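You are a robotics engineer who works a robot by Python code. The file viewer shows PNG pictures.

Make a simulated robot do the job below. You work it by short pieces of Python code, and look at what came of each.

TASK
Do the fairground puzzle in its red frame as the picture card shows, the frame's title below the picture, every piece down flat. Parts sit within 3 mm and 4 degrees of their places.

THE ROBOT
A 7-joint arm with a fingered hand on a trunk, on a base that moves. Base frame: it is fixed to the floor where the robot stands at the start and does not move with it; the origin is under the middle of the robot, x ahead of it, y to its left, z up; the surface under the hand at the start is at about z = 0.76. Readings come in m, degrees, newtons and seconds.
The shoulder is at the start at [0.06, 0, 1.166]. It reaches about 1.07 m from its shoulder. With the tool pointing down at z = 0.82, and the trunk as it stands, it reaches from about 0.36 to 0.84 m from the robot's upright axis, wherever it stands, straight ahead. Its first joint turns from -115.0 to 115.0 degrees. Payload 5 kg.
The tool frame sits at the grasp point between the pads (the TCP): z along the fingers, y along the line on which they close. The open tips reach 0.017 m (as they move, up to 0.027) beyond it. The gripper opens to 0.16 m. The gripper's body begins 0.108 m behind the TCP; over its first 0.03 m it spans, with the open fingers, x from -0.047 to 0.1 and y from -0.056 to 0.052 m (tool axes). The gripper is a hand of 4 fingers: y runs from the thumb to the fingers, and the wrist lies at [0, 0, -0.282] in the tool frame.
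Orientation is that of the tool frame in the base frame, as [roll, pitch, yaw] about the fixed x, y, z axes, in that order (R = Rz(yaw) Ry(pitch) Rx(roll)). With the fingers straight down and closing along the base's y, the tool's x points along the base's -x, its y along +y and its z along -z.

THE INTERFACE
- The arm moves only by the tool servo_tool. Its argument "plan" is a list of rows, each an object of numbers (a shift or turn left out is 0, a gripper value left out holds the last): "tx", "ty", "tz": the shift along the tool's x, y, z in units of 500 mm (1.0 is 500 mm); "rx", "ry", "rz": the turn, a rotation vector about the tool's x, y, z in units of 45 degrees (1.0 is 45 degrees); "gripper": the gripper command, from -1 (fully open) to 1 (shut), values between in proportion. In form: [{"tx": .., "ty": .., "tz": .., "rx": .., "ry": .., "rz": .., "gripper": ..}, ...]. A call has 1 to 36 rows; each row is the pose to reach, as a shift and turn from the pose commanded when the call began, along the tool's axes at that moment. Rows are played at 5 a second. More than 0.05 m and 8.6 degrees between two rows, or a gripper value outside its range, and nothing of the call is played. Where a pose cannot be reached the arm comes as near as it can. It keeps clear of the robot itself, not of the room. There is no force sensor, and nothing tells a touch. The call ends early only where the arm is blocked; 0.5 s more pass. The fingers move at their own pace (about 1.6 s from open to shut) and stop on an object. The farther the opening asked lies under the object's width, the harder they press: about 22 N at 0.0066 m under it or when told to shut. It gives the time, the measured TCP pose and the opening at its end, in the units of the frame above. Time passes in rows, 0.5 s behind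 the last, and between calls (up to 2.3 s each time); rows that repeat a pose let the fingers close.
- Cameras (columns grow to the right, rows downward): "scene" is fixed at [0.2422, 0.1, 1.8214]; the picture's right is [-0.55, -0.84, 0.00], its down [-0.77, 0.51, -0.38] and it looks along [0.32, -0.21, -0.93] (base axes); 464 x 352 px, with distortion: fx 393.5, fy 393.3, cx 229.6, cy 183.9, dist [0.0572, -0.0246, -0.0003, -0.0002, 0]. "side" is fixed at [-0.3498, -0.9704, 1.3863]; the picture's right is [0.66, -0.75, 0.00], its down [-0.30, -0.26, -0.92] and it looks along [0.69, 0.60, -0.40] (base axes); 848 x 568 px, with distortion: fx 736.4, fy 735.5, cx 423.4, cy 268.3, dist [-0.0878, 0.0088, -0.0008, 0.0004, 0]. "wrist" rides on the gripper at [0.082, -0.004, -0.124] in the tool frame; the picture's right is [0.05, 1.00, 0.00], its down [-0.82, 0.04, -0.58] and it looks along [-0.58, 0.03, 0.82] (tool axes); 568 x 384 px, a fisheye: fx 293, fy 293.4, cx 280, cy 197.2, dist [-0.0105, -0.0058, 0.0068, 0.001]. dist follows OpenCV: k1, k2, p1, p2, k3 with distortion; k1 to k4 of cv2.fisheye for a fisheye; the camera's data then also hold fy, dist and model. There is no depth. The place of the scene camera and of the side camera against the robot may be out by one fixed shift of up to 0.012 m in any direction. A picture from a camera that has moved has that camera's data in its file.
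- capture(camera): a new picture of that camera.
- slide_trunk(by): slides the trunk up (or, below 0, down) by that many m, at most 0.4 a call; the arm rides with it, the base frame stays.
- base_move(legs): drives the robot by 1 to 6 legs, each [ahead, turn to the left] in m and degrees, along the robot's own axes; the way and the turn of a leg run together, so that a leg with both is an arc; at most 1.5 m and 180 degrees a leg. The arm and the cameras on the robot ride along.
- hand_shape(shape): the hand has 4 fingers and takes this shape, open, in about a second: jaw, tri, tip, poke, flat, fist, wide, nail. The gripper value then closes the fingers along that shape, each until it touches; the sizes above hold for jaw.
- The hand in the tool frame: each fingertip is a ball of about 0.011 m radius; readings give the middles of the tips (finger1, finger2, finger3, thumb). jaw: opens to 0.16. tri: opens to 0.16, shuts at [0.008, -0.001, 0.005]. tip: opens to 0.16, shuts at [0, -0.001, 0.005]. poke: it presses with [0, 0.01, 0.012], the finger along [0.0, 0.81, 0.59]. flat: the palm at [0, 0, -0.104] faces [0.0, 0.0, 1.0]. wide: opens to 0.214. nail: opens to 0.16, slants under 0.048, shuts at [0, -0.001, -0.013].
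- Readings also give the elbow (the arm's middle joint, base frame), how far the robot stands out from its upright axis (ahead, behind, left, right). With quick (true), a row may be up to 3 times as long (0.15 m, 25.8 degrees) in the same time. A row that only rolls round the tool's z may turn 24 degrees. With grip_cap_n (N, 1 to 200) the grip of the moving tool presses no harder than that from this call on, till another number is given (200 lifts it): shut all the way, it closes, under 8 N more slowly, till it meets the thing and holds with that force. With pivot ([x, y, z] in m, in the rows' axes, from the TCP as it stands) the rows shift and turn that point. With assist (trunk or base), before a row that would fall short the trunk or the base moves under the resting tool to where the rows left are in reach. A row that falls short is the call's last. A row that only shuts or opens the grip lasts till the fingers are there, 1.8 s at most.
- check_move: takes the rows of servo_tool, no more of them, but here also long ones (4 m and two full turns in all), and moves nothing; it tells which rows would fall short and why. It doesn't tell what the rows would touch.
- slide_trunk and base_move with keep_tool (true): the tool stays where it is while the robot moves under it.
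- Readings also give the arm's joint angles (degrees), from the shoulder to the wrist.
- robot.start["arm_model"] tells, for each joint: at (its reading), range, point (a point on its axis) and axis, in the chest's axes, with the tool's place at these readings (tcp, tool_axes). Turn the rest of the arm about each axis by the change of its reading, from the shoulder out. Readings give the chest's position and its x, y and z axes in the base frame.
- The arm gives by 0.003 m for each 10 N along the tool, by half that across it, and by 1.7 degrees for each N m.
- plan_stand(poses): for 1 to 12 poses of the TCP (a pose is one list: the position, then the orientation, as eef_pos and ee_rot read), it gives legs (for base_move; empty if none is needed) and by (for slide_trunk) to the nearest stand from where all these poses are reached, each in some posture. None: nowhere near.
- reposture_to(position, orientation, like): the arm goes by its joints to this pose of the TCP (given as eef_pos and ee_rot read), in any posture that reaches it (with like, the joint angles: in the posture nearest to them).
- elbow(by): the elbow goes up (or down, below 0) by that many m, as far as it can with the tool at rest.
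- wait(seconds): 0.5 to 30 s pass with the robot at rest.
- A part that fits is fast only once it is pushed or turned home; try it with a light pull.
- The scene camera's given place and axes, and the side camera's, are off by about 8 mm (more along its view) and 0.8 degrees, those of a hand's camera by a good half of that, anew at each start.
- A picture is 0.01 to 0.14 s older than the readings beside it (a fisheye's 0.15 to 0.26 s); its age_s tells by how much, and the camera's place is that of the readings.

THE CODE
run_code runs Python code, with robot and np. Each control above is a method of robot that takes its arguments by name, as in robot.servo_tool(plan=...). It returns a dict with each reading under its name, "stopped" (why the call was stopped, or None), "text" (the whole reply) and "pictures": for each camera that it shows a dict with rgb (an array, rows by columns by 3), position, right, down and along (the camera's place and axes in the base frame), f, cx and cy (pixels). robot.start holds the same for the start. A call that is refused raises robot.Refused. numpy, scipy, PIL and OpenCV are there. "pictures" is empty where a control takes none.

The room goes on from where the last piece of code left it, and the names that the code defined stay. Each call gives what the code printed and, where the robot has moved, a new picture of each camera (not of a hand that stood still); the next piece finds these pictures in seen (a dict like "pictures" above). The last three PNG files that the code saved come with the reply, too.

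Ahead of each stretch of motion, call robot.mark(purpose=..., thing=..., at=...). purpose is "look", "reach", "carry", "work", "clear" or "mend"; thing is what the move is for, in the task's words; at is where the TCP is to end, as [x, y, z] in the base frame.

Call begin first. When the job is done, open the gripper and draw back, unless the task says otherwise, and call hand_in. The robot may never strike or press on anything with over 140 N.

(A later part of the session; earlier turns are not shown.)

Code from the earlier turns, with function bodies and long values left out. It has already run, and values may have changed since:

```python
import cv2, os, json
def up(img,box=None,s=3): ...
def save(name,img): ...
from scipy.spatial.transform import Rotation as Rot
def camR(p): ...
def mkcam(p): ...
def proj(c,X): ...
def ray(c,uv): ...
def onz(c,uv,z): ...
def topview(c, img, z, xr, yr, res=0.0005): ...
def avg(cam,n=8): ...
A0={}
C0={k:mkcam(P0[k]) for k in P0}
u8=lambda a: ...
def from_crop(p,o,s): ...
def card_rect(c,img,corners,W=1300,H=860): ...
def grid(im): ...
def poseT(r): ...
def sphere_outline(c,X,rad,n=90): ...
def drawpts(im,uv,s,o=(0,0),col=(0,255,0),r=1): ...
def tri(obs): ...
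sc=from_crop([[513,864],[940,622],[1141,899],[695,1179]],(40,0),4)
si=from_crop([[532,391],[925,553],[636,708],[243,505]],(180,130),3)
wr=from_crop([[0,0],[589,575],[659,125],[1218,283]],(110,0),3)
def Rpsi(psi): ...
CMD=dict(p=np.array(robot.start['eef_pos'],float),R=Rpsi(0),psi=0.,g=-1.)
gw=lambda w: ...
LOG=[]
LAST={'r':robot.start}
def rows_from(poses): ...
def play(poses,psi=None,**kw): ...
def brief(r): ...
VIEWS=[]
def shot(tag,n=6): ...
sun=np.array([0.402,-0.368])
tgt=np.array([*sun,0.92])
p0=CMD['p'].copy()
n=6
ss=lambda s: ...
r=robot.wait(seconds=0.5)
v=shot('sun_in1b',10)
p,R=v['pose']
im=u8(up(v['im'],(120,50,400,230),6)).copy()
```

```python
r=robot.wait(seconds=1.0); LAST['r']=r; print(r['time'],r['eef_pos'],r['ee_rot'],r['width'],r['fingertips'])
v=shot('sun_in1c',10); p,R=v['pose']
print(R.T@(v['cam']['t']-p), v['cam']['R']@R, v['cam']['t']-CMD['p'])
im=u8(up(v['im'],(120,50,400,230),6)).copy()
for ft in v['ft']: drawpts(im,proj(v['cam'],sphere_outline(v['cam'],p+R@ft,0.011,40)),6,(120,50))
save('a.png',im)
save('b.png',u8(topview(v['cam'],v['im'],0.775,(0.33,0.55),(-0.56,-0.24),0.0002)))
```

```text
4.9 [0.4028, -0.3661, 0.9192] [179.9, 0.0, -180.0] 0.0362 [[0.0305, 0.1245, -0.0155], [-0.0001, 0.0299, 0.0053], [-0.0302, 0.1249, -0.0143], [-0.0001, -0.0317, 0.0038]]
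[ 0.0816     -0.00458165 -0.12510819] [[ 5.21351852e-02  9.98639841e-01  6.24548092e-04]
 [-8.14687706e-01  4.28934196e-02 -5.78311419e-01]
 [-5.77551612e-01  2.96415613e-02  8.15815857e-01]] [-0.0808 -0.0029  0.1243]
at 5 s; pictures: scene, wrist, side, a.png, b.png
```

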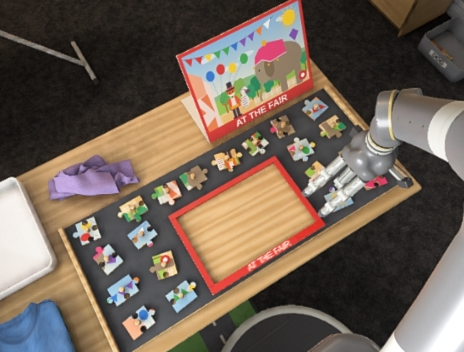

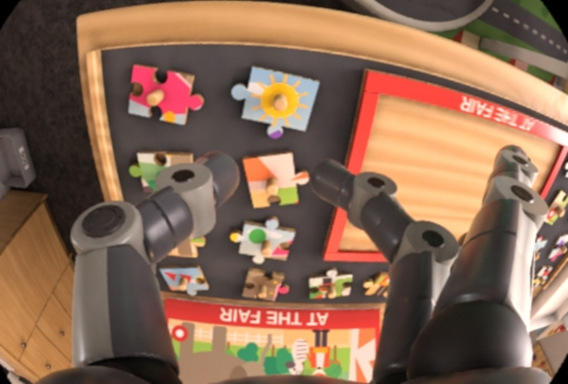

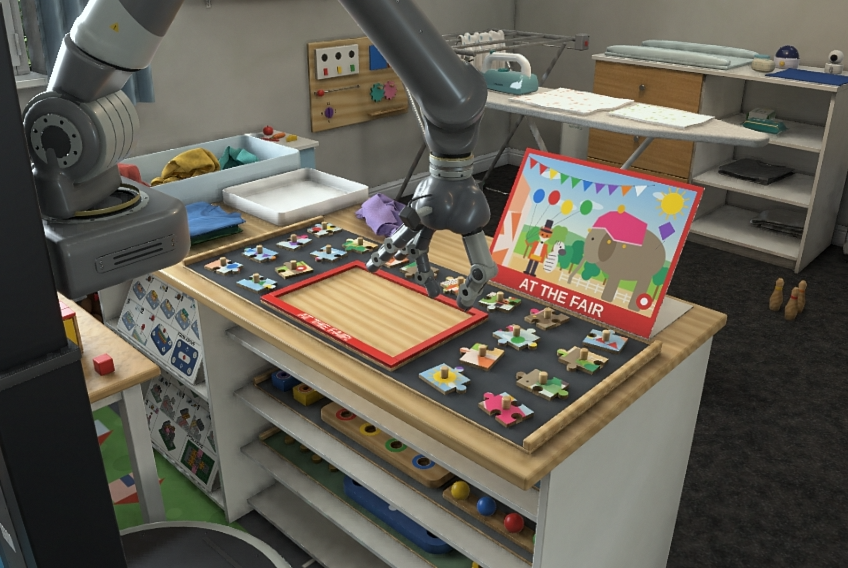

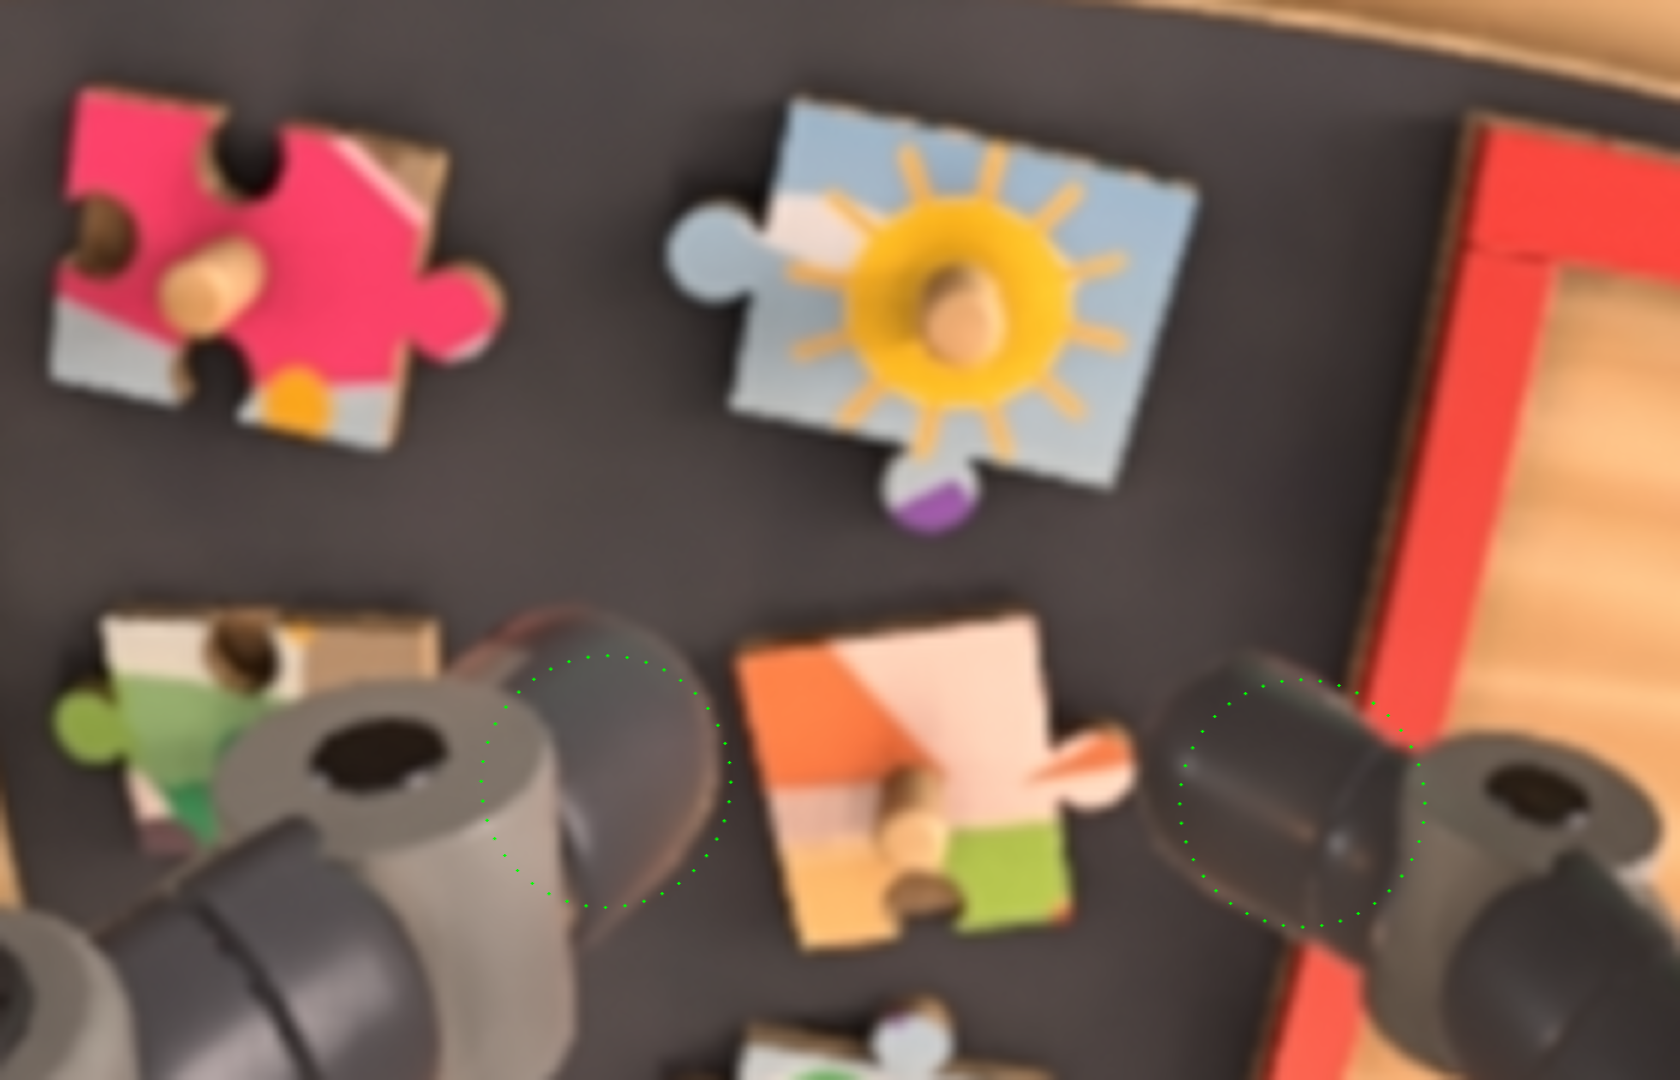

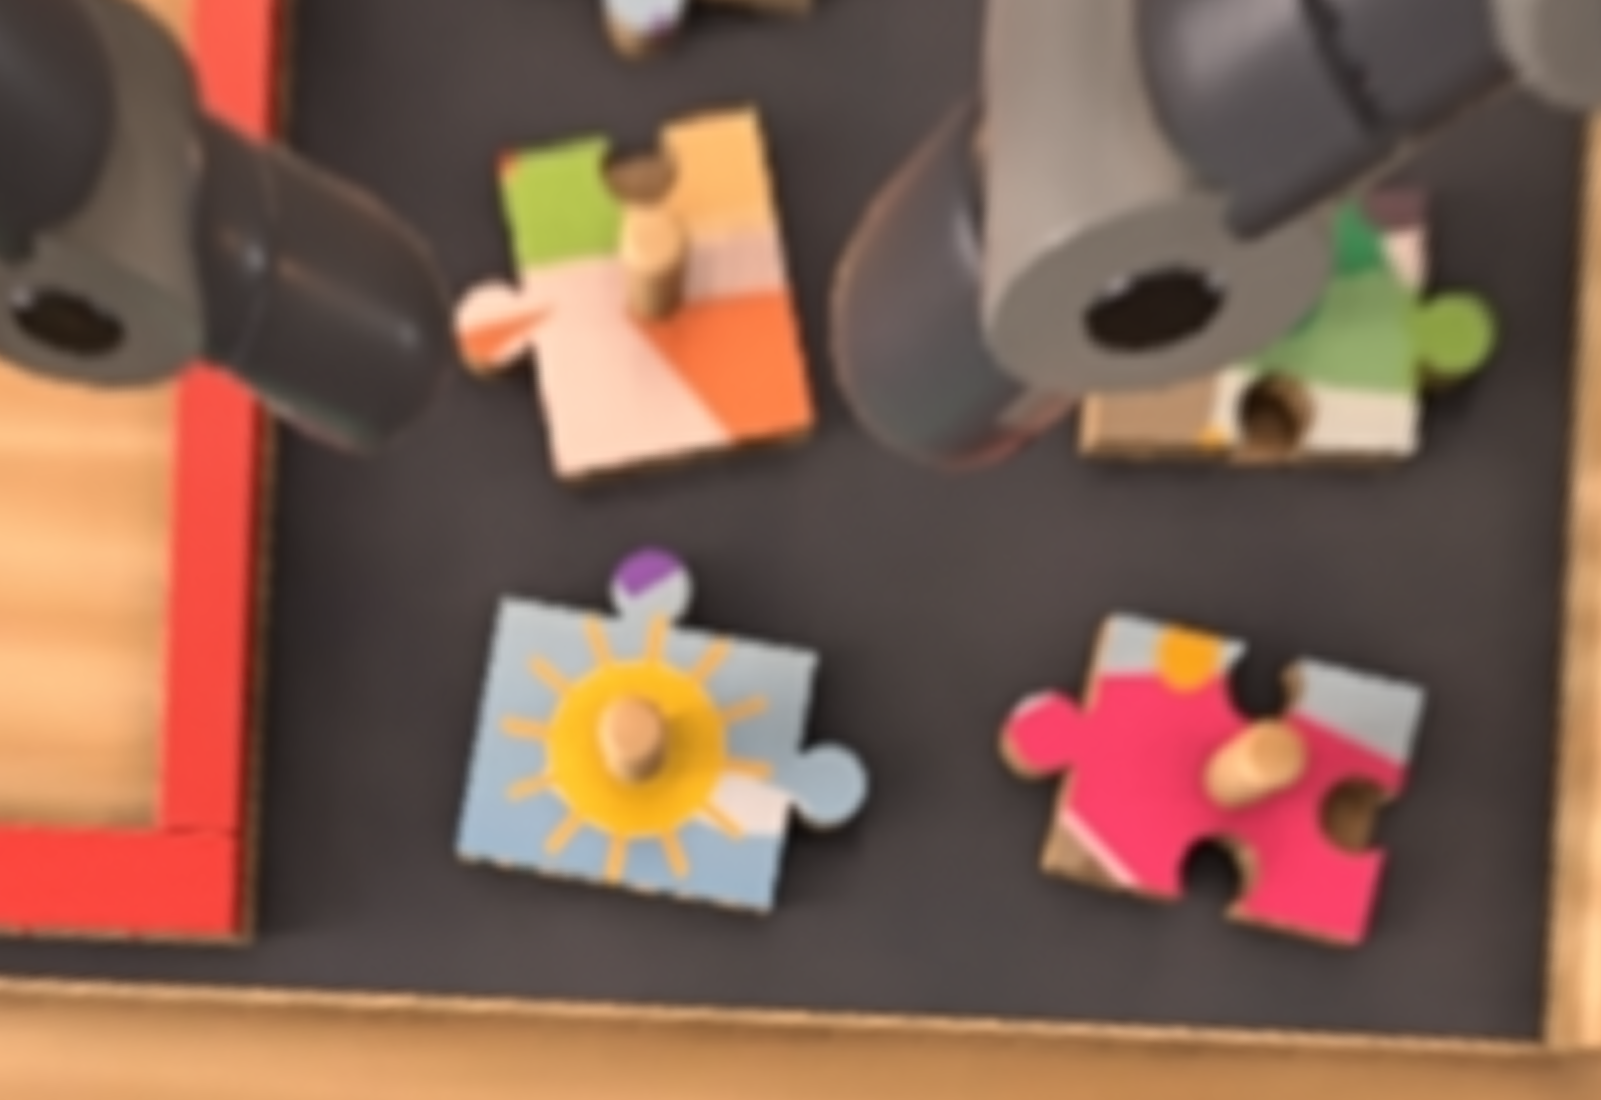

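```python
lib=r'''
import scipy.ndimage as ndi, scipy.sparse as sp, scipy.sparse.linalg as spl, time
VE=[[-1,-1,1,-1],[1,-1,-1,-1],[1,-1,1,-1],[-1,1,1,1]]
HE=[[1,-1,-1,1,1],[-1,-1,1,-1,-1],[-1,-1,-1,-1,-1]]
SN=np.array([[1,0],[-1,0],[0,1],[0,-1]],float); ST=np.array([[0,1],[0,1],[1,0],[1,0]],float)
def sides(rc):
    r,c=rc
    return [(None,0) if r==0 else (f'H{r-1}{c}',-HE[r-1][c]),(None,0) if r==3 else (f'H{r}{c}',HE[r][c]),
            (None,0) if c==0 else (f'V{r}{c-1}',-VE[r][c-1]),(None,0) if c==4 else (f'V{r}{c}',VE[r][c])]
def rodr(v):
    return cv2.Rodrigues(np.asarray(v,float))[0]
def Rz(a):
    a=np.radians(a);return np.array([[np.cos(a),-np.sin(a),0],[np.sin(a),np.cos(a),0],[0,0,1]])
# all lengths of the model in mm, angles in degrees.  dim=[w,h,gap,thick,tab r,tab d]
def outline_spec(P,rc,step=1.5,margin=2.0):
    w,h,g,t,r0,d0=P['dim'];S=[]
    for k,(e,s) in enumerate(sides(rc)):
        L=(w if k<2 else h)/2-g/2
        ss_=np.linspace(-L+margin,L-margin,int(2*(L-margin)/step)+1)
        if s:
            o,dr,dd=P[e];r=r0+dr-s*g/2;d=d0+dd+s*g/2
            hw=np.sqrt(max(r*r-d*d,1));a0=np.arccos(np.clip(-d/r,-1,1))-margin/r
            ss_=ss_[np.abs(ss_-o)>hw+margin+(1 if s>0 else 0)*min(margin,1)]
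            S+=[(k,s,a) for a in np.linspace(-a0,a0,int(2*a0*r/step)+1)]
        S+=[(k,0,x) for x in ss_]
    return np.array(S)
def outline_pts(P,rc,S):
    w,h,g,t,r0,d0=P['dim'];k=S[:,0].astype(int);s=S[:,1];a=S[:,2]
    E=np.array([P[e] if e else np.zeros(3) for e,_ in sides(rc)])[k]
    half=np.where(k<2,h/2,w/2);r=r0+E[:,1]-s*g/2;d=d0+E[:,2]
    n=np.where(s==0,half-g/2,half+s*(d+r*np.cos(a)));tt=np.where(s==0,a,E[:,0]+r*np.sin(a))
    nn=np.where(s==0,1,np.cos(a));nt=np.where(s==0,0,s*np.sin(a))
    z=np.zeros((len(k),1))
    return np.hstack([SN[k]*n[:,None]+ST[k]*tt[:,None],z]),np.hstack([SN[k]*nn[:,None]+ST[k]*nt[:,None],z])
def sdf(P,rc,XY):
    w,h,g,t,r0,d0=P['dim'];q=np.abs(XY)-np.array([h/2-g/2,w/2-g/2])
    D=np.linalg.norm(np.maximum(q,0),axis=-1)+np.minimum(q.max(-1),0)
    for k,(e,s) in enumerate(sides(rc)):
        if not s: continue
        o,dr,dd=P[e];c=SN[k]*((h if k<2 else w)/2+s*(d0+dd))+ST[k]*o
        dc=np.linalg.norm(XY-c,axis=-1)-(r0+dr-s*g/2)
        D=np.minimum(D,dc) if s>0 else np.maximum(D,-dc)
    return D
# an object pose q=[x,y,dz,yaw,tilt x,tilt y]; zz=[top of the pieces on the mat, top of the board in the frame above the mat, rim height]
def objT(P,o):
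    q=P[o];kind=OBJ[o]['kind']
    R=rodr(np.radians([q[4],q[5],0]))@Rz(q[3])
    z={'mat':P['zz'][0],'in':P['zz'][0]+P['zz'][1],'free':0}[kind]
    return np.array([q[0],q[1],q[2]+z]),R
def viewcam(P,v):
    c=dict(v['cam']);n=v['name']
    if v['kind']=='wrist':
        he=P['he'];R=c['R'];Rt=v['Rt'];tcp=v['tcp']
        t=c['t']+Rt@he[:3]*1e-3;R=rodr(np.radians(he[3:]))@R
        q=P[n];dR=rodr(np.radians(q[3:]))
        c['t']=tcp+dR@(t-tcp)+q[:3]*1e-3;c['R']=R@dR.T
    else:
        q=P[v['kind']];c['t']=c['t']+q[:3]*1e-3;c['R']=rodr(np.radians(q[3:]))@c['R']
    return c
def toolT(P,v):
    q=P[v['name']];return v['tcp']*1e3+q[:3],rodr(np.radians(q[3:]))@v['Rt']
def vparams(v): return ['he',v['name']] if v['kind']=='wrist' else [v['kind']]
def pj(c,Xmm): return proj(c,np.asarray(Xmm)*1e-3)
# frame: fr=[x,y,yaw], fd=[W,H,side rim,top rim,title rim]
def frame_spec(P,step=3.):
    W,H,ms,mt,mb=P['fd'];S=[]
    for k in range(4):
        L=(W if k<2 else H)/2
        for outer in(0,1):
            S+=[(k,outer,x) for x in np.arange(-L+4,L-3,step)]
    return np.array(S)
def frame_pts(P,S,lev):
    W,H,ms,mt,mb=P['fd'];k=S[:,0].astype(int);o=S[:,1]
    n=np.array([H/2,H/2,W/2,W/2])[k]+o*np.array([mt,mb,ms,ms])[k]
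    zb=P['zz'][0]-P['dim'][3]+P['zz'][1]
    X=np.hstack([SN[k]*n[:,None]+ST[k]*S[:,2:3],(zb+P['zz'][2]*(1-lev))[:,None]*np.ones((len(k),1))])
    N=np.hstack([SN[k]*(2*o-1)[:,None],np.zeros((len(k),1))]);R=Rz(P['fr'][2])
    return X@R.T+np.array([*P['fr'][:2],0]),N@R.T
def piece_pts(P,o,S,lev):
    X,N=outline_pts(P,OBJ[o]['rc'],S);X[:,2]=-P['dim'][3]*lev;t,R=objT(P,o)
    return X@R.T+t,N@R.T
def model_pts(P,b):
    return frame_pts(P,b['S'],b['lev']) if b['o']=='frame' else piece_pts(P,b['o'],b['S'],b['lev'])
def img_normals(c,X,N):
    uv=pj(c,X);T=np.cross(N,[0,0,1.]);dt=pj(c,X+0.1*T)-uv;dn=pj(c,X+0.1*N)-uv
    n=np.stack([dt[:,1],-dt[:,0]],-1);n/=np.linalg.norm(n,axis=1,keepdims=True);k=(n*dn).sum(1)
    return uv,n*np.sign(k)[:,None],np.abs(k)*10
def samp(im,uv):
    uv=uv.astype(np.float32);return cv2.remap(im,uv[...,0],uv[...,1],cv2.INTER_CUBIC,borderMode=cv2.BORDER_REPLICATE)
def grads(v):
    if 'gx' not in v:
        im=cv2.resize(v['im'].astype(np.float32),None,fx=2,fy=2,interpolation=cv2.INTER_LANCZOS4)
        v['gx']=ndi.gaussian_filter(im,(1.2,1.2,0),order=(0,1,0))*2;v['gy']=ndi.gaussian_filter(im,(1.2,1.2,0),order=(1,0,0))*2
    return v['gx'],v['gy']
def find_edges(v,uv,n,L,mode,thr=6):
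    gx,gy=grads(v);s=np.arange(-L,L+1e-6,0.25)
    Q=(uv[:,None,:]+n[:,None,:]*s[None,:,None])*2+0.5
    G=samp(gx,Q)*n[:,None,0:1]+samp(gy,Q)*n[:,None,1:2]
    if mode=='dark': m=np.maximum(-G,0);m=np.sqrt((m*m).mean(-1))
    elif mode=='red': m=np.maximum(-(G[...,0]-G[...,1]*.5-G[...,2]*.5),0)
    else: m=np.sqrt((G*G).mean(-1))
    loc=np.zeros_like(m,bool);loc[:,1:-1]=(m[:,1:-1]>=m[:,:-2])&(m[:,1:-1]>m[:,2:])
    sc=np.where(loc,m*np.exp(-0.5*(s/(0.8*L))**2),0);i=np.clip(sc.argmax(1),1,len(s)-2);j=np.arange(len(i))
    a,b,c=m[j,i-1],m[j,i],m[j,i+1];off=s[i]+0.25*np.clip(0.5*(a-c)/np.minimum(a-2*b+c,-1e-9),-1,1)
    ok=(sc[j,i]>0)&(b>thr);g=G[j,i]
    return off,b,ok,-g.mean(1)/np.maximum(np.sqrt((g*g).mean(1)),1e-6)
KN=[6.3,18.]
def knob_hull(P,c,o,grow=0):
    t,R=objT(P,o);a=np.linspace(0,2*np.pi,16,endpoint=False);k=OBJ[o].get('knob',(0,0))
    ring=np.stack([k[0]+np.cos(a)*(KN[0]+grow),k[1]+np.sin(a)*(KN[0]+grow),0*a],-1)
    return cv2.convexHull(pj(c,np.vstack([ring,ring+[0,0,KN[1]+grow]])@R.T+t).astype(np.float32))[:,0]
def piece_mask(P,c,o,shape,lev=(0,.5,1)):
    t,R=objT(P,o);g=np.stack(np.meshgrid(np.arange(-50,50,.5),np.arange(-55,55,.5)),-1).reshape(-1,2)
    g=g[sdf(P,OBJ[o]['rc'],g)<0];M=np.zeros(shape,np.uint8)
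    for l in lev:
        uv=np.round(pj(c,np.c_[g,np.full(len(g),-l*P['dim'][3])]@R.T+t)).astype(int)
        k=(uv[:,0]>=0)&(uv[:,0]<shape[1])&(uv[:,1]>=0)&(uv[:,1]<shape[0]);M[uv[k,1],uv[k,0]]=1
    return cv2.morphologyEx(M,cv2.MORPH_CLOSE,np.ones((3,3),np.uint8))
def occl(P,v,c):
    M=v['mask'].copy()
    for o in v['objs']:
        hl=knob_hull(P,c,o,1.0)
        if np.abs(hl).max()<2000: cv2.fillConvexPoly(M,np.round(hl).astype(np.int32),1)
    M[:3]=1;M[-3:]=1;M[:,:3]=1;M[:,-3:]=1
    M=cv2.dilate(M,np.ones((3,3),np.uint8))
    M2=M
    if v.get('held'): M2=M|cv2.dilate(piece_mask(P,c,v['held'],M.shape),np.ones((7,7),np.uint8))
    return M,M2
def free(M,uv):
    i=np.round(uv).astype(int);ok=(i[:,0]>=0)&(i[:,0]<M.shape[1])&(i[:,1]>=0)&(i[:,1]<M.shape[0])
    ok[ok]=M[i[ok,1],i[ok,0]]==0;return ok
def self_hidden(P,o,c,X):
    # a bottom point is hidden if the ray to the camera meets the piece
    t,R=objT(P,o);Xl=(X-t)@R;cl=(c['t']*1e3-t)@R;d=cl-Xl;hid=np.zeros(len(X),bool)
    for f in(.35,.7,1):
        Y=Xl+d*(f*P['dim'][3]/d[:,2:3]);hid|=sdf(P,OBJ[o]['rc'],Y[:,:2])<0.15
    return hid
def measure(P,v,Lmm,Lmin=1.5,objs=None,frame=True):
    c=viewcam(P,v);M,M2=occl(P,v,c);B=[]
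    for o in (v['objs'] if objs is None else objs):
        rc=OBJ[o]['rc'];t,R=objT(P,o);dist=np.linalg.norm(t-c['t']*1e3);ppm=c['f']/dist
        if v['kind']=='wrist' and ((t-c['t']*1e3)@c['R'][2]/dist<0.45 or dist>v.get('maxd',600)): continue
        S=outline_spec(P,rc,step=max(1.0,1.3/ppm),margin=max(1.5,1.5/ppm))
        X,N=piece_pts(P,o,S,0);uv,n,k=img_normals(c,X,N);Xb,_=piece_pts(P,o,S,1);ub=pj(c,Xb);wall=((ub-uv)*n).sum(1)
        kind=OBJ[o]['kind'];L=max(Lmin,Lmm*ppm);Mo=M if o==v.get('held') else M2
        sock=S[:,1]<0;far=ppm<0.9
        for lev in(0,1):
            if lev==0: sel=(wall<0.25)|(wall>3.0)
            else: sel=(wall>3.0)&~self_hidden(P,o,c,Xb)&(kind!='in')
            if far and lev==0 and Lmm>2: sel=sel|True
            U=ub if lev else uv;sel=sel&free(Mo,U)&free(Mo,U+2*n)&free(Mo,U-2*n)&(k>0.3)
            if kind=='in':
                nb=[(rc[0]-1,rc[1]),(rc[0]+1,rc[1]),(rc[0],rc[1]-1),(rc[0],rc[1]+1)];have={OBJ[x]['rc'] for x in v['objs'] if OBJ[x]['kind']=='in'}
                op=np.array([0<=a<4 and 0<=b<5 and (a,b) not in have for a,b in nb]);sel=sel&op[S[:,0].astype(int)]
            if sel.sum()<4: continue
            off,mag,ok,sg=find_edges(v,U[sel],n[sel],L,'dark' if kind=='mat' and (lev==1 or far or Lmm>1.2) else 'any',thr=5)
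            i=np.where(sel)[0][ok]
            if len(i)<4: continue
            wt=np.minimum(1,mag[ok]/20)*np.where(sock[i],.7,1)*(0.5 if lev else 1)*np.where((wall[i]>.25)&(lev==0),.6,1)
            B.append(dict(v=v,o=o,S=S[i],lev=lev,n=n[i],uv=U[i]+n[i]*off[ok,None],w=wt,sg=sg[ok],ppm=k[i],
                par=vparams(v)+[o,'dim','zz','bias']+[e for e,s in sides(rc) if s]))
    if frame:
        S=frame_spec(P,3. if v['kind']=='wrist' else 5.);z=np.zeros(len(S))
        X,N=frame_pts(P,S,z);uv,n,k=img_normals(c,X,N);ub=pj(c,frame_pts(P,S,z+1)[0]);wall=((ub-uv)*n).sum(1)
        lev=(wall>0.25)*1.;U=np.where(lev[:,None]>0,ub,uv);d=X-c['t']*1e3;dist=np.linalg.norm(d,axis=1)
        sel=free(M2,U)&free(M2,U+2*n)&free(M2,U-2*n)&((lev==0)|(S[:,1]==0))&(k>0.2)&(d@c['R'][2]/dist>0.5)&(dist<v.get('maxd',1e4))
        ins=[o for o in v['objs'] if OBJ[o]['kind']=='in']
        for o in ins:
            t,R=objT(P,o);near=(sdf(P,OBJ[o]['rc'],((X-t)@R)[:,:2])<8)&(S[:,1]==0);sel&=~near
        if sel.sum()>4:
            off,mag,ok,sg=find_edges(v,U[sel],n[sel],max(Lmin,Lmm*np.median(k[sel])),'red',thr=5);i=np.where(sel)[0][ok]
            if len(i)>4: B.append(dict(v=v,o='frame',S=S[i],lev=lev[i],n=n[i],uv=U[i]+n[i]*off[ok,None],w=np.minimum(1,mag[ok]/20)*np.where(lev[i]>0,.4,1),sg=sg[ok],ppm=k[i],
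                par=vparams(v)+['fr','fd','dim','zz','bias']))
    return B
KI={'wrist':0,'scene':1,'side':2}
def bres(P,b):
    if 'fn' in b: return b['fn'](P)
    c=viewcam(P,b['v']);X,_=model_pts(P,b)
    return ((b['uv']-pj(c,X))*b['n']).sum(1)-P['bias'][KI[b['v']['kind']]]*b['sg']
def solve(P,B,names=None,iters=2,sig=0.25,cov=False):
    used=[]
    for b in B:
        for n in b['par']:
            if n not in used and (names is None or n in names): used.append(n)
    ix={};N=0
    for n in used: ix[n]=np.arange(N,N+len(P[n]));N+=len(P[n])
    for it in range(iters):
        Hh=np.zeros((N,N));g=np.zeros(N)
        for b in B:
            pn=[n for n in b['par'] if n in ix]
            if not pn: continue
            r0=bres(P,b);J=[];I=[]
            for n in pn:
                for j in range(len(P[n])):
                    if PRI[n][1][j]<1e-3: continue
                    x=P[n][j];P[n][j]=x+1e-3;J.append((bres(P,b)-r0)*1e3);P[n][j]=x;I.append(ix[n][j])
            if not I: continue
            J=np.array(J).T;I=np.array(I)
            w=b['w']**2 if 'fn' in b else b['w']**2/0.3**2/(1+(r0/(2*sig))**2)
            Hh[np.ix_(I,I)]+=J.T@(J*w[:,None]);g[I]+=J.T@(w*r0)
        for n in used:
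            m,s=PRI[n];Hh[ix[n],ix[n]]+=1/s**2;g[ix[n]]+=(P[n]-m)/s**2
        d=-np.linalg.solve(Hh,g)
        for n in used: P[n]=P[n]+d[ix[n]]
    if cov:
        C=np.sqrt(np.diag(np.linalg.inv(Hh)));return {n:C[ix[n]] for n in used}
def setp(n,val,s,m=None):
    P[n]=np.array(val,float);PRI[n]=(np.array(val if m is None else m,float),np.array(s,float)*np.ones(len(P[n])))
def overlay(P,v,B,box=None,s=3,model=True):
    o=(0,0) if box is None else box[:2];im=u8(up(v['im'],box,s)).copy();c=viewcam(P,v)
    for b in B:
        if b.get('v') is v and 'uv' in b:
            r=np.abs(bres(P,b));drawpts(im,b['uv'][r<.6],s,o,(0,255,0),1.2);drawpts(im,b['uv'][r>=.6],s,o,(255,0,255),1.2)
    if model:
        for ob in v['objs']:
            S=outline_spec(P,OBJ[ob]['rc'],1.5,0.1);drawpts(im,pj(c,piece_pts(P,ob,S,0)[0]),s,o,(0,0,255),.7)
            hl=knob_hull(P,c,ob);drawpts(im,hl,s,o,(0,0,0),.8)
        S=frame_spec(P);drawpts(im,pj(c,frame_pts(P,S,np.zeros(len(S)))[0]),s,o,(0,255,255),.7)
    return im
'''
open('lib.py','w').write(lib); exec(lib)
P={};PRI={};OBJ={}
setp('he',np.zeros(6),[4,4,4,.5,.5,.5]);setp('scene',np.zeros(6),[12,12,12,.8,.8,.8]);setp('side',np.zeros(6),[12,12,12,.8,.8,.8])
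setp('dim',[65,54,.8,6,8.3,6.3],[3,3,.5,2,1,1]);setp('zz',[772,5,6],[15,3,3]);setp('bias',[0,0,0],.2)
for r_ in range(4):
    for c_ in range(5):
        for e,s in sides((r_,c_)):
            if s and e not in P: setp(e,[0,0,0],[3,.15,.15])
init={(1,1):(406,77,85),(3,2):(597,92,180),(2,0):(747,103,175),(2,4):(868,105,182),(3,1):(1030,115,165),(2,1):(1172,115,187),(2,3):(1320,112,85),(0,0):(1495,117,190),
(1,4):(422,219,-77),(0,3):(575,206,8),(0,2):(417,350,2),(3,4):(590,355,76),(1,0):(412,482,7),(0,1):(586,487,183),(1,2):(1318,246,171),(3,3):(1500,230,180),(3,0):(1308,378,100),(2,2):(1487,385,180),(0,4):(1309,510,172),(1,3):(1480,517,-13)}
NAME={(1,1):'red and yellow balloons',(3,2):'trunk and fence',(2,0):'middle tent',(2,4):'elephant rump',(3,1):'ringmaster legs',(2,1):'ringmaster head',(2,3):'elephant ear',(0,0):'red flags corner',(1,4):'kite',(0,3):'white flag',(0,2):'purple flags',(3,4):'ball corner',(1,0):'blue balloon',(0,1):'green flags',(1,2):'green balloon',(3,3):'elephant leg',(3,0):'tent corner',(2,2):'elephant eye',(0,4):'sun corner',(1,3):'pink blanket'}
for rc,(u,v_,a) in init.items():
    o=f'm{rc[0]}{rc[1]}';OBJ[o]=dict(rc=rc,kind='mat');setp(o,[750-.7*v_,550-.7*u,0,a,0,0],[30,30,1e-4,20,1e-4,1e-4])
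setp('fr',[750-.7*377,550-.7*947,-1.7],[30,30,5]);setp('fd',[327,216,16,16,22],[10,10,3,3,3])
MAT=[o for o in OBJ]
def poly_mask(shape,polys):
    M=np.zeros(shape,np.uint8)
    for pl in polys: cv2.fillPoly(M,[np.round(np.array(pl)).astype(np.int32)],1)
    return M
MOUNT_R=np.mean([x['cam']['R']@x['pose'][1] for x in VIEWS],0);u_,_,vt_=np.linalg.svd(MOUNT_R);MOUNT_R=u_@vt_
MOUNT_t=np.array([0.0816,-0.0045,-0.1251])
def prep(v,name,mask,objs,held=None,maxd=600):
    v['name']=name;v['kind']='wrist';v['mask']=mask;v['objs']=list(objs);v['held']=held;v['maxd']=maxd
    v['Rt']=v['cam']['R'].T@MOUNT_R;v['tcp']=v['cam']['t']-v['Rt']@MOUNT_t
    setp(name,np.zeros(6),[.5,.5,.5,.08,.08,.08]);return v
m0=poly_mask((384,568),[np.array([[0,1152],[180,1152],[160,690],[210,520],[310,440],[380,445],[415,510],[410,700],[440,880],[560,1152]])/3,
  np.array([[1070,1152],[1190,850],[1195,640],[1230,520],[1275,380],[1330,345],[1480,420],[1590,580],[1590,800],[1640,1152]])/3])
mo=poly_mask((384,568),[np.array([[170,1152],[180,660],[260,595],[400,575],[440,500],[560,465],[600,440],[670,460],[720,520],[700,590],[630,650],[630,710],[470,800],[560,1152]])/3,
  np.array([[1100,1152],[1150,810],[1030,660],[930,600],[900,540],[930,480],[990,465],[1090,505],[1200,525],[1220,620],[1320,660],[1420,670],[1470,450],[1540,420],[1640,510],[1680,650],[1640,800],[1650,1152]])/3])
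V0=prep(VIEWS[0],'v0',m0,MAT);V1=prep(VIEWS[-1],'v1',mo,MAT)
VS=dict(name='scene',kind='scene',im=A0['scene'],cam=C0['scene'],objs=MAT,mask=poly_mask((352,464),[np.array([[1090,640],[1230,470],[1270,370],[1600,100],[1600,640],[1370,600],[1210,765],[1170,750],[1135,700]])/4+[40,0]]))
VD=dict(name='side',kind='side',im=A0['side'],cam=C0['side'],objs=MAT,mask=np.zeros((568,848),np.uint8))
# rough start: align each camera to the scene camera by the frame's corners and two knobs
def ptblock(v,X,uv):
    return dict(fn=lambda P:(pj(viewcam(P,v),X)-uv).ravel(),w=np.full(2*len(X),1.),par=vparams(v))
t0=time.time()
for Lmm in(5,3,2): 
    B=measure(P,VS,Lmm);solve(P,B,names=MAT+['fr','fd'],sig=.6)
print(time.time()-t0,P['fr'],P['fd'])
save('a.png',overlay(P,VS,B,(40,70,440,352),4))
```

```text
0.24450945854187012 [ 486.05089899 -111.36525127   -1.72523878] [325.64838804 212.49480812  16.39777957  15.06873494  22.        ]
at 5 s; pictures: a.png
```

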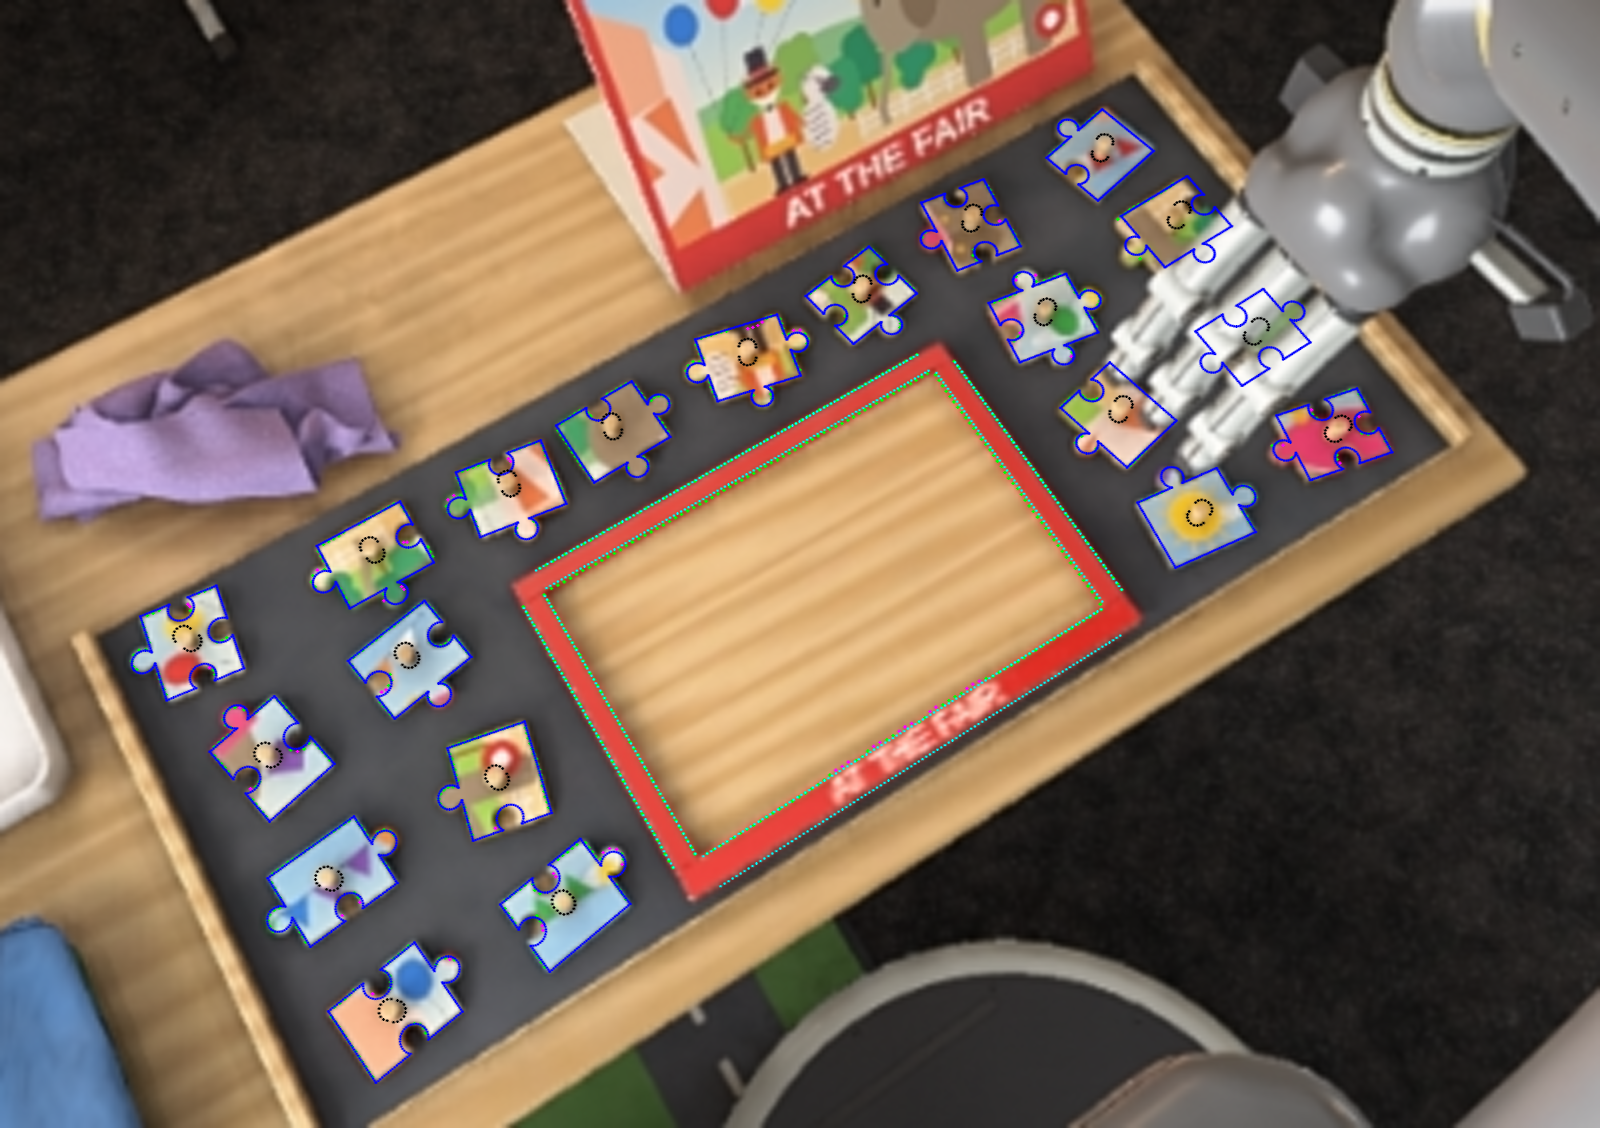

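```python
def corner(o,sx,sy):
    t,R=objT(P,o);w,h,g=P['dim'][:3];return t+R@np.array([sx*(h-g)/2,sy*(w-g)/2,0])
def fcorner(sx,sy):
    W,H,ms,mt,mb=P['fd'];z=P['zz'][0]-P['dim'][3]+P['zz'][1]+P['zz'][2]
    return Rz(P['fr'][2])@np.array([(H/2+mt) if sx>0 else -(H/2+mb),sy*(W/2+ms),0])+[*P['fr'][:2],z]
FC=np.array([fcorner(1,1),fcorner(1,-1),fcorner(-1,-1),fcorner(-1,1)])
setp('m33',[750-.7*230,550-.7*1496,0,180,0,0],[30,30,1e-4,20,1e-4,1e-4])
setp('m22',[750-.7*386,550-.7*1488,0,180,0,0],[30,30,1e-4,20,1e-4,1e-4])
for n in('v0','v1'): PRI[n]=(np.zeros(6),np.array([20,20,20,2,2,2.]))
X0=np.vstack([FC[1:],corner('m04',1,1),corner('m13',-1,-1),corner('m00',1,1)])
uv0=np.vstack([wr[1:],from_crop([[426,123],[178,117],[194,609]],(110,0),3)])
solve(P,[ptblock(V0,X0,uv0)],names=['v0'],iters=4);print(P['v0'],np.round(pj(viewcam(P,V0),X0)-uv0,1))
X1=np.vstack([FC[1:3],corner('m04',1,1),corner('m13',-1,-1),corner('m00',1,1)])
uv1=from_crop([[972,779],[1100,210],[759,199],[403,193],[479,803]],(0,0),3)
solve(P,[ptblock(V1,X1,uv1)],names=['v1'],iters=4);print(P['v1'],np.round(pj(viewcam(P,V1),X1)-uv1,1))
solve(P,[ptblock(VD,FC,si)],names=['side'],iters=4);print(P['side'],np.round(pj(viewcam(P,VD),FC)-si,1))
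EDG=[k for k in P if k[0] in 'HV']
for Lmm in(4,3):
    B=sum([measure(P,v,Lmm) for v in(V0,V1,VD)],[]);solve(P,B,names=['v0','v1','side','m22','m33'],sig=.6)
for Lmm in(4,3,2):
    B=sum([measure(P,v,Lmm) for v in(V0,V1,VD,VS)],[]);solve(P,B,names=['v0','v1','side','fr','fd','dim']+MAT+EDG,sig=.5)
for n in('v0','v1'): PRI[n]=(np.zeros(6),np.array([.5,.5,.5,.08,.08,.08]))
for Lmm in(2,1.2,1.2):
    B=sum([measure(P,v,Lmm) for v in(V0,V1,VD,VS)],[]);sd=solve(P,B,iters=3,cov=True)
np.set_printoptions(precision=2,suppress=True,linewidth=160)
for n in('he','v0','v1','scene','side','dim','zz','fr','fd','bias','m04'): print(n,P[n],sd[n])
print({e:P[e] for e in EDG})
save('a.png',overlay(P,V1,B,(100,40,480,310),4));save('b.png',overlay(P,V0,B,(140,20,568,260),4));save('c.png',overlay(P,VD,B,(190,210,650,440),4))
```

```text
[-6.98882475  0.86276283  5.02533623  0.19390691  0.4405212   0.98119999] [[-0.6 -0.2]
 [ 0.3 -0.2]
 [ 0.   0. ]
 [-0.3  0.2]
 [ 0.1 -0.3]
 [ 0.5  0.4]]
[-6.55278521 -0.4685258   3.95134147  0.35859867  0.83720429  0.86463657] [[-1.3 -0. ]
 [ 0.7 -0.7]
 [-0.4  0.5]
 [ 0.2 -0.3]
 [ 0.9  0.4]]
[-19.93541245 -22.0139791    8.04994055   0.46265242   0.2071181
   0.19629942] [[-0.1  0.2]
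 [ 1.3 -0.3]
 [-0.2  0.4]
 [-1.1 -0.2]]
he [ 0.96  2.61 -0.28 -0.24 -0.47  0.08] [3.18 3.18 3.53 0.07 0.18 0.25]
v0 [ 0.18 -0.02  0.02  0.   -0.02  0.02] [0.37 0.36 0.46 0.06 0.06 0.06]
v1 [-0.19  0.06 -0.02  0.    0.03 -0.01] [0.37 0.36 0.46 0.06 0.06 0.06]
scene [  0.06 -13.55  -6.84  -0.05   0.63  -0.54] [4.09 3.87 4.51 0.09 0.14 0.28]
side [-8.52 -7.62  2.76  0.47 -0.11  0.34] [5.52 5.55 3.68 0.02 0.28 0.12]
dim [64.26 52.31  0.49  4.38  7.42  6.99] [0.28 0.23 0.1  1.67 0.05 0.06]
zz [774.26   8.64   1.02] [3.91 1.67 0.21]
fr [ 490.57 -111.87   -2.12] [3.43 3.39 0.3 ]
fd [320.71 208.66  16.76  16.94  20.7 ] [1.34 0.88 0.1  0.15 0.1 ]
bias [0.24 0.07 0.02] [0.03 0.02 0.03]
m04 [ 397.1  -362.41    0.    170.12    0.      0.  ] [3.21 3.21 0.   0.31 0.   0.  ]
{'H00': array([-1.56, -0.1 , -0.05]), 'V00': array([-4.17, -0.07, -0.05]), 'H01': array([-3.  , -0.04, -0.01]), 'V01': array([-1.9 , -0.03, -0.01]), 'H02': array([-0.95,  0.04,  0.03]), 'V02': array([ 0.87, -0.01,  0.04]), 'H03': array([-0.83, -0.  , -0.02]), 'V03': array([-0.87,  0.08, -0.08]), 'H04': array([-2.86,  0.17, -0.2 ]), 'H10': array([-0.34, -0.04,  0.  ]), 'V10': array([-0.45, -0.07, -0.05]), 'H11': array([-0.75, -0.  ,  0.04]), 'V11': array([ 0.65, -0.03,  0.03]), 'H12': array([4.21, 0.03, 0.14]), 'V12': array([0.07, 0.01, 0.07]), 'H13': array([-0.97,  0.03, -0.02]), 'V13': array([-1.57,  0.03,  0.03]), 'H14': array([ 0.43, -0.01,  0.  ]), 'H20': array([-0.43,  0.04,  0.03]), 'V20': array([-3.12,  0.02, -0.07]), 'H21': array([ 0.84, -0.06, -0.03]), 'V21': array([ 1.86,  0.03, -0.07]), 'H22': array([-3.41,  0.07, -0.  ]), 'V22': array([ 2.93, -0.04, -0.03]), 'H23': array([-2.14, -0.03,  0.08]), 'V23': array([ 1.87, -0.04,  0.  ]), 'H24': array([ 0.48, -0.02,  0.01]), 'V30': array([-1.49,  0.11,  0.14]),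 'V31': array([-2.46, -0.04,  0.02]), 'V32': array([-4.3 , -0.04, -0.  ]), 'V33': array([ 3.82, -0.01,  0.04])}
at 5 s; pictures: a.png, b.png, c.png
```

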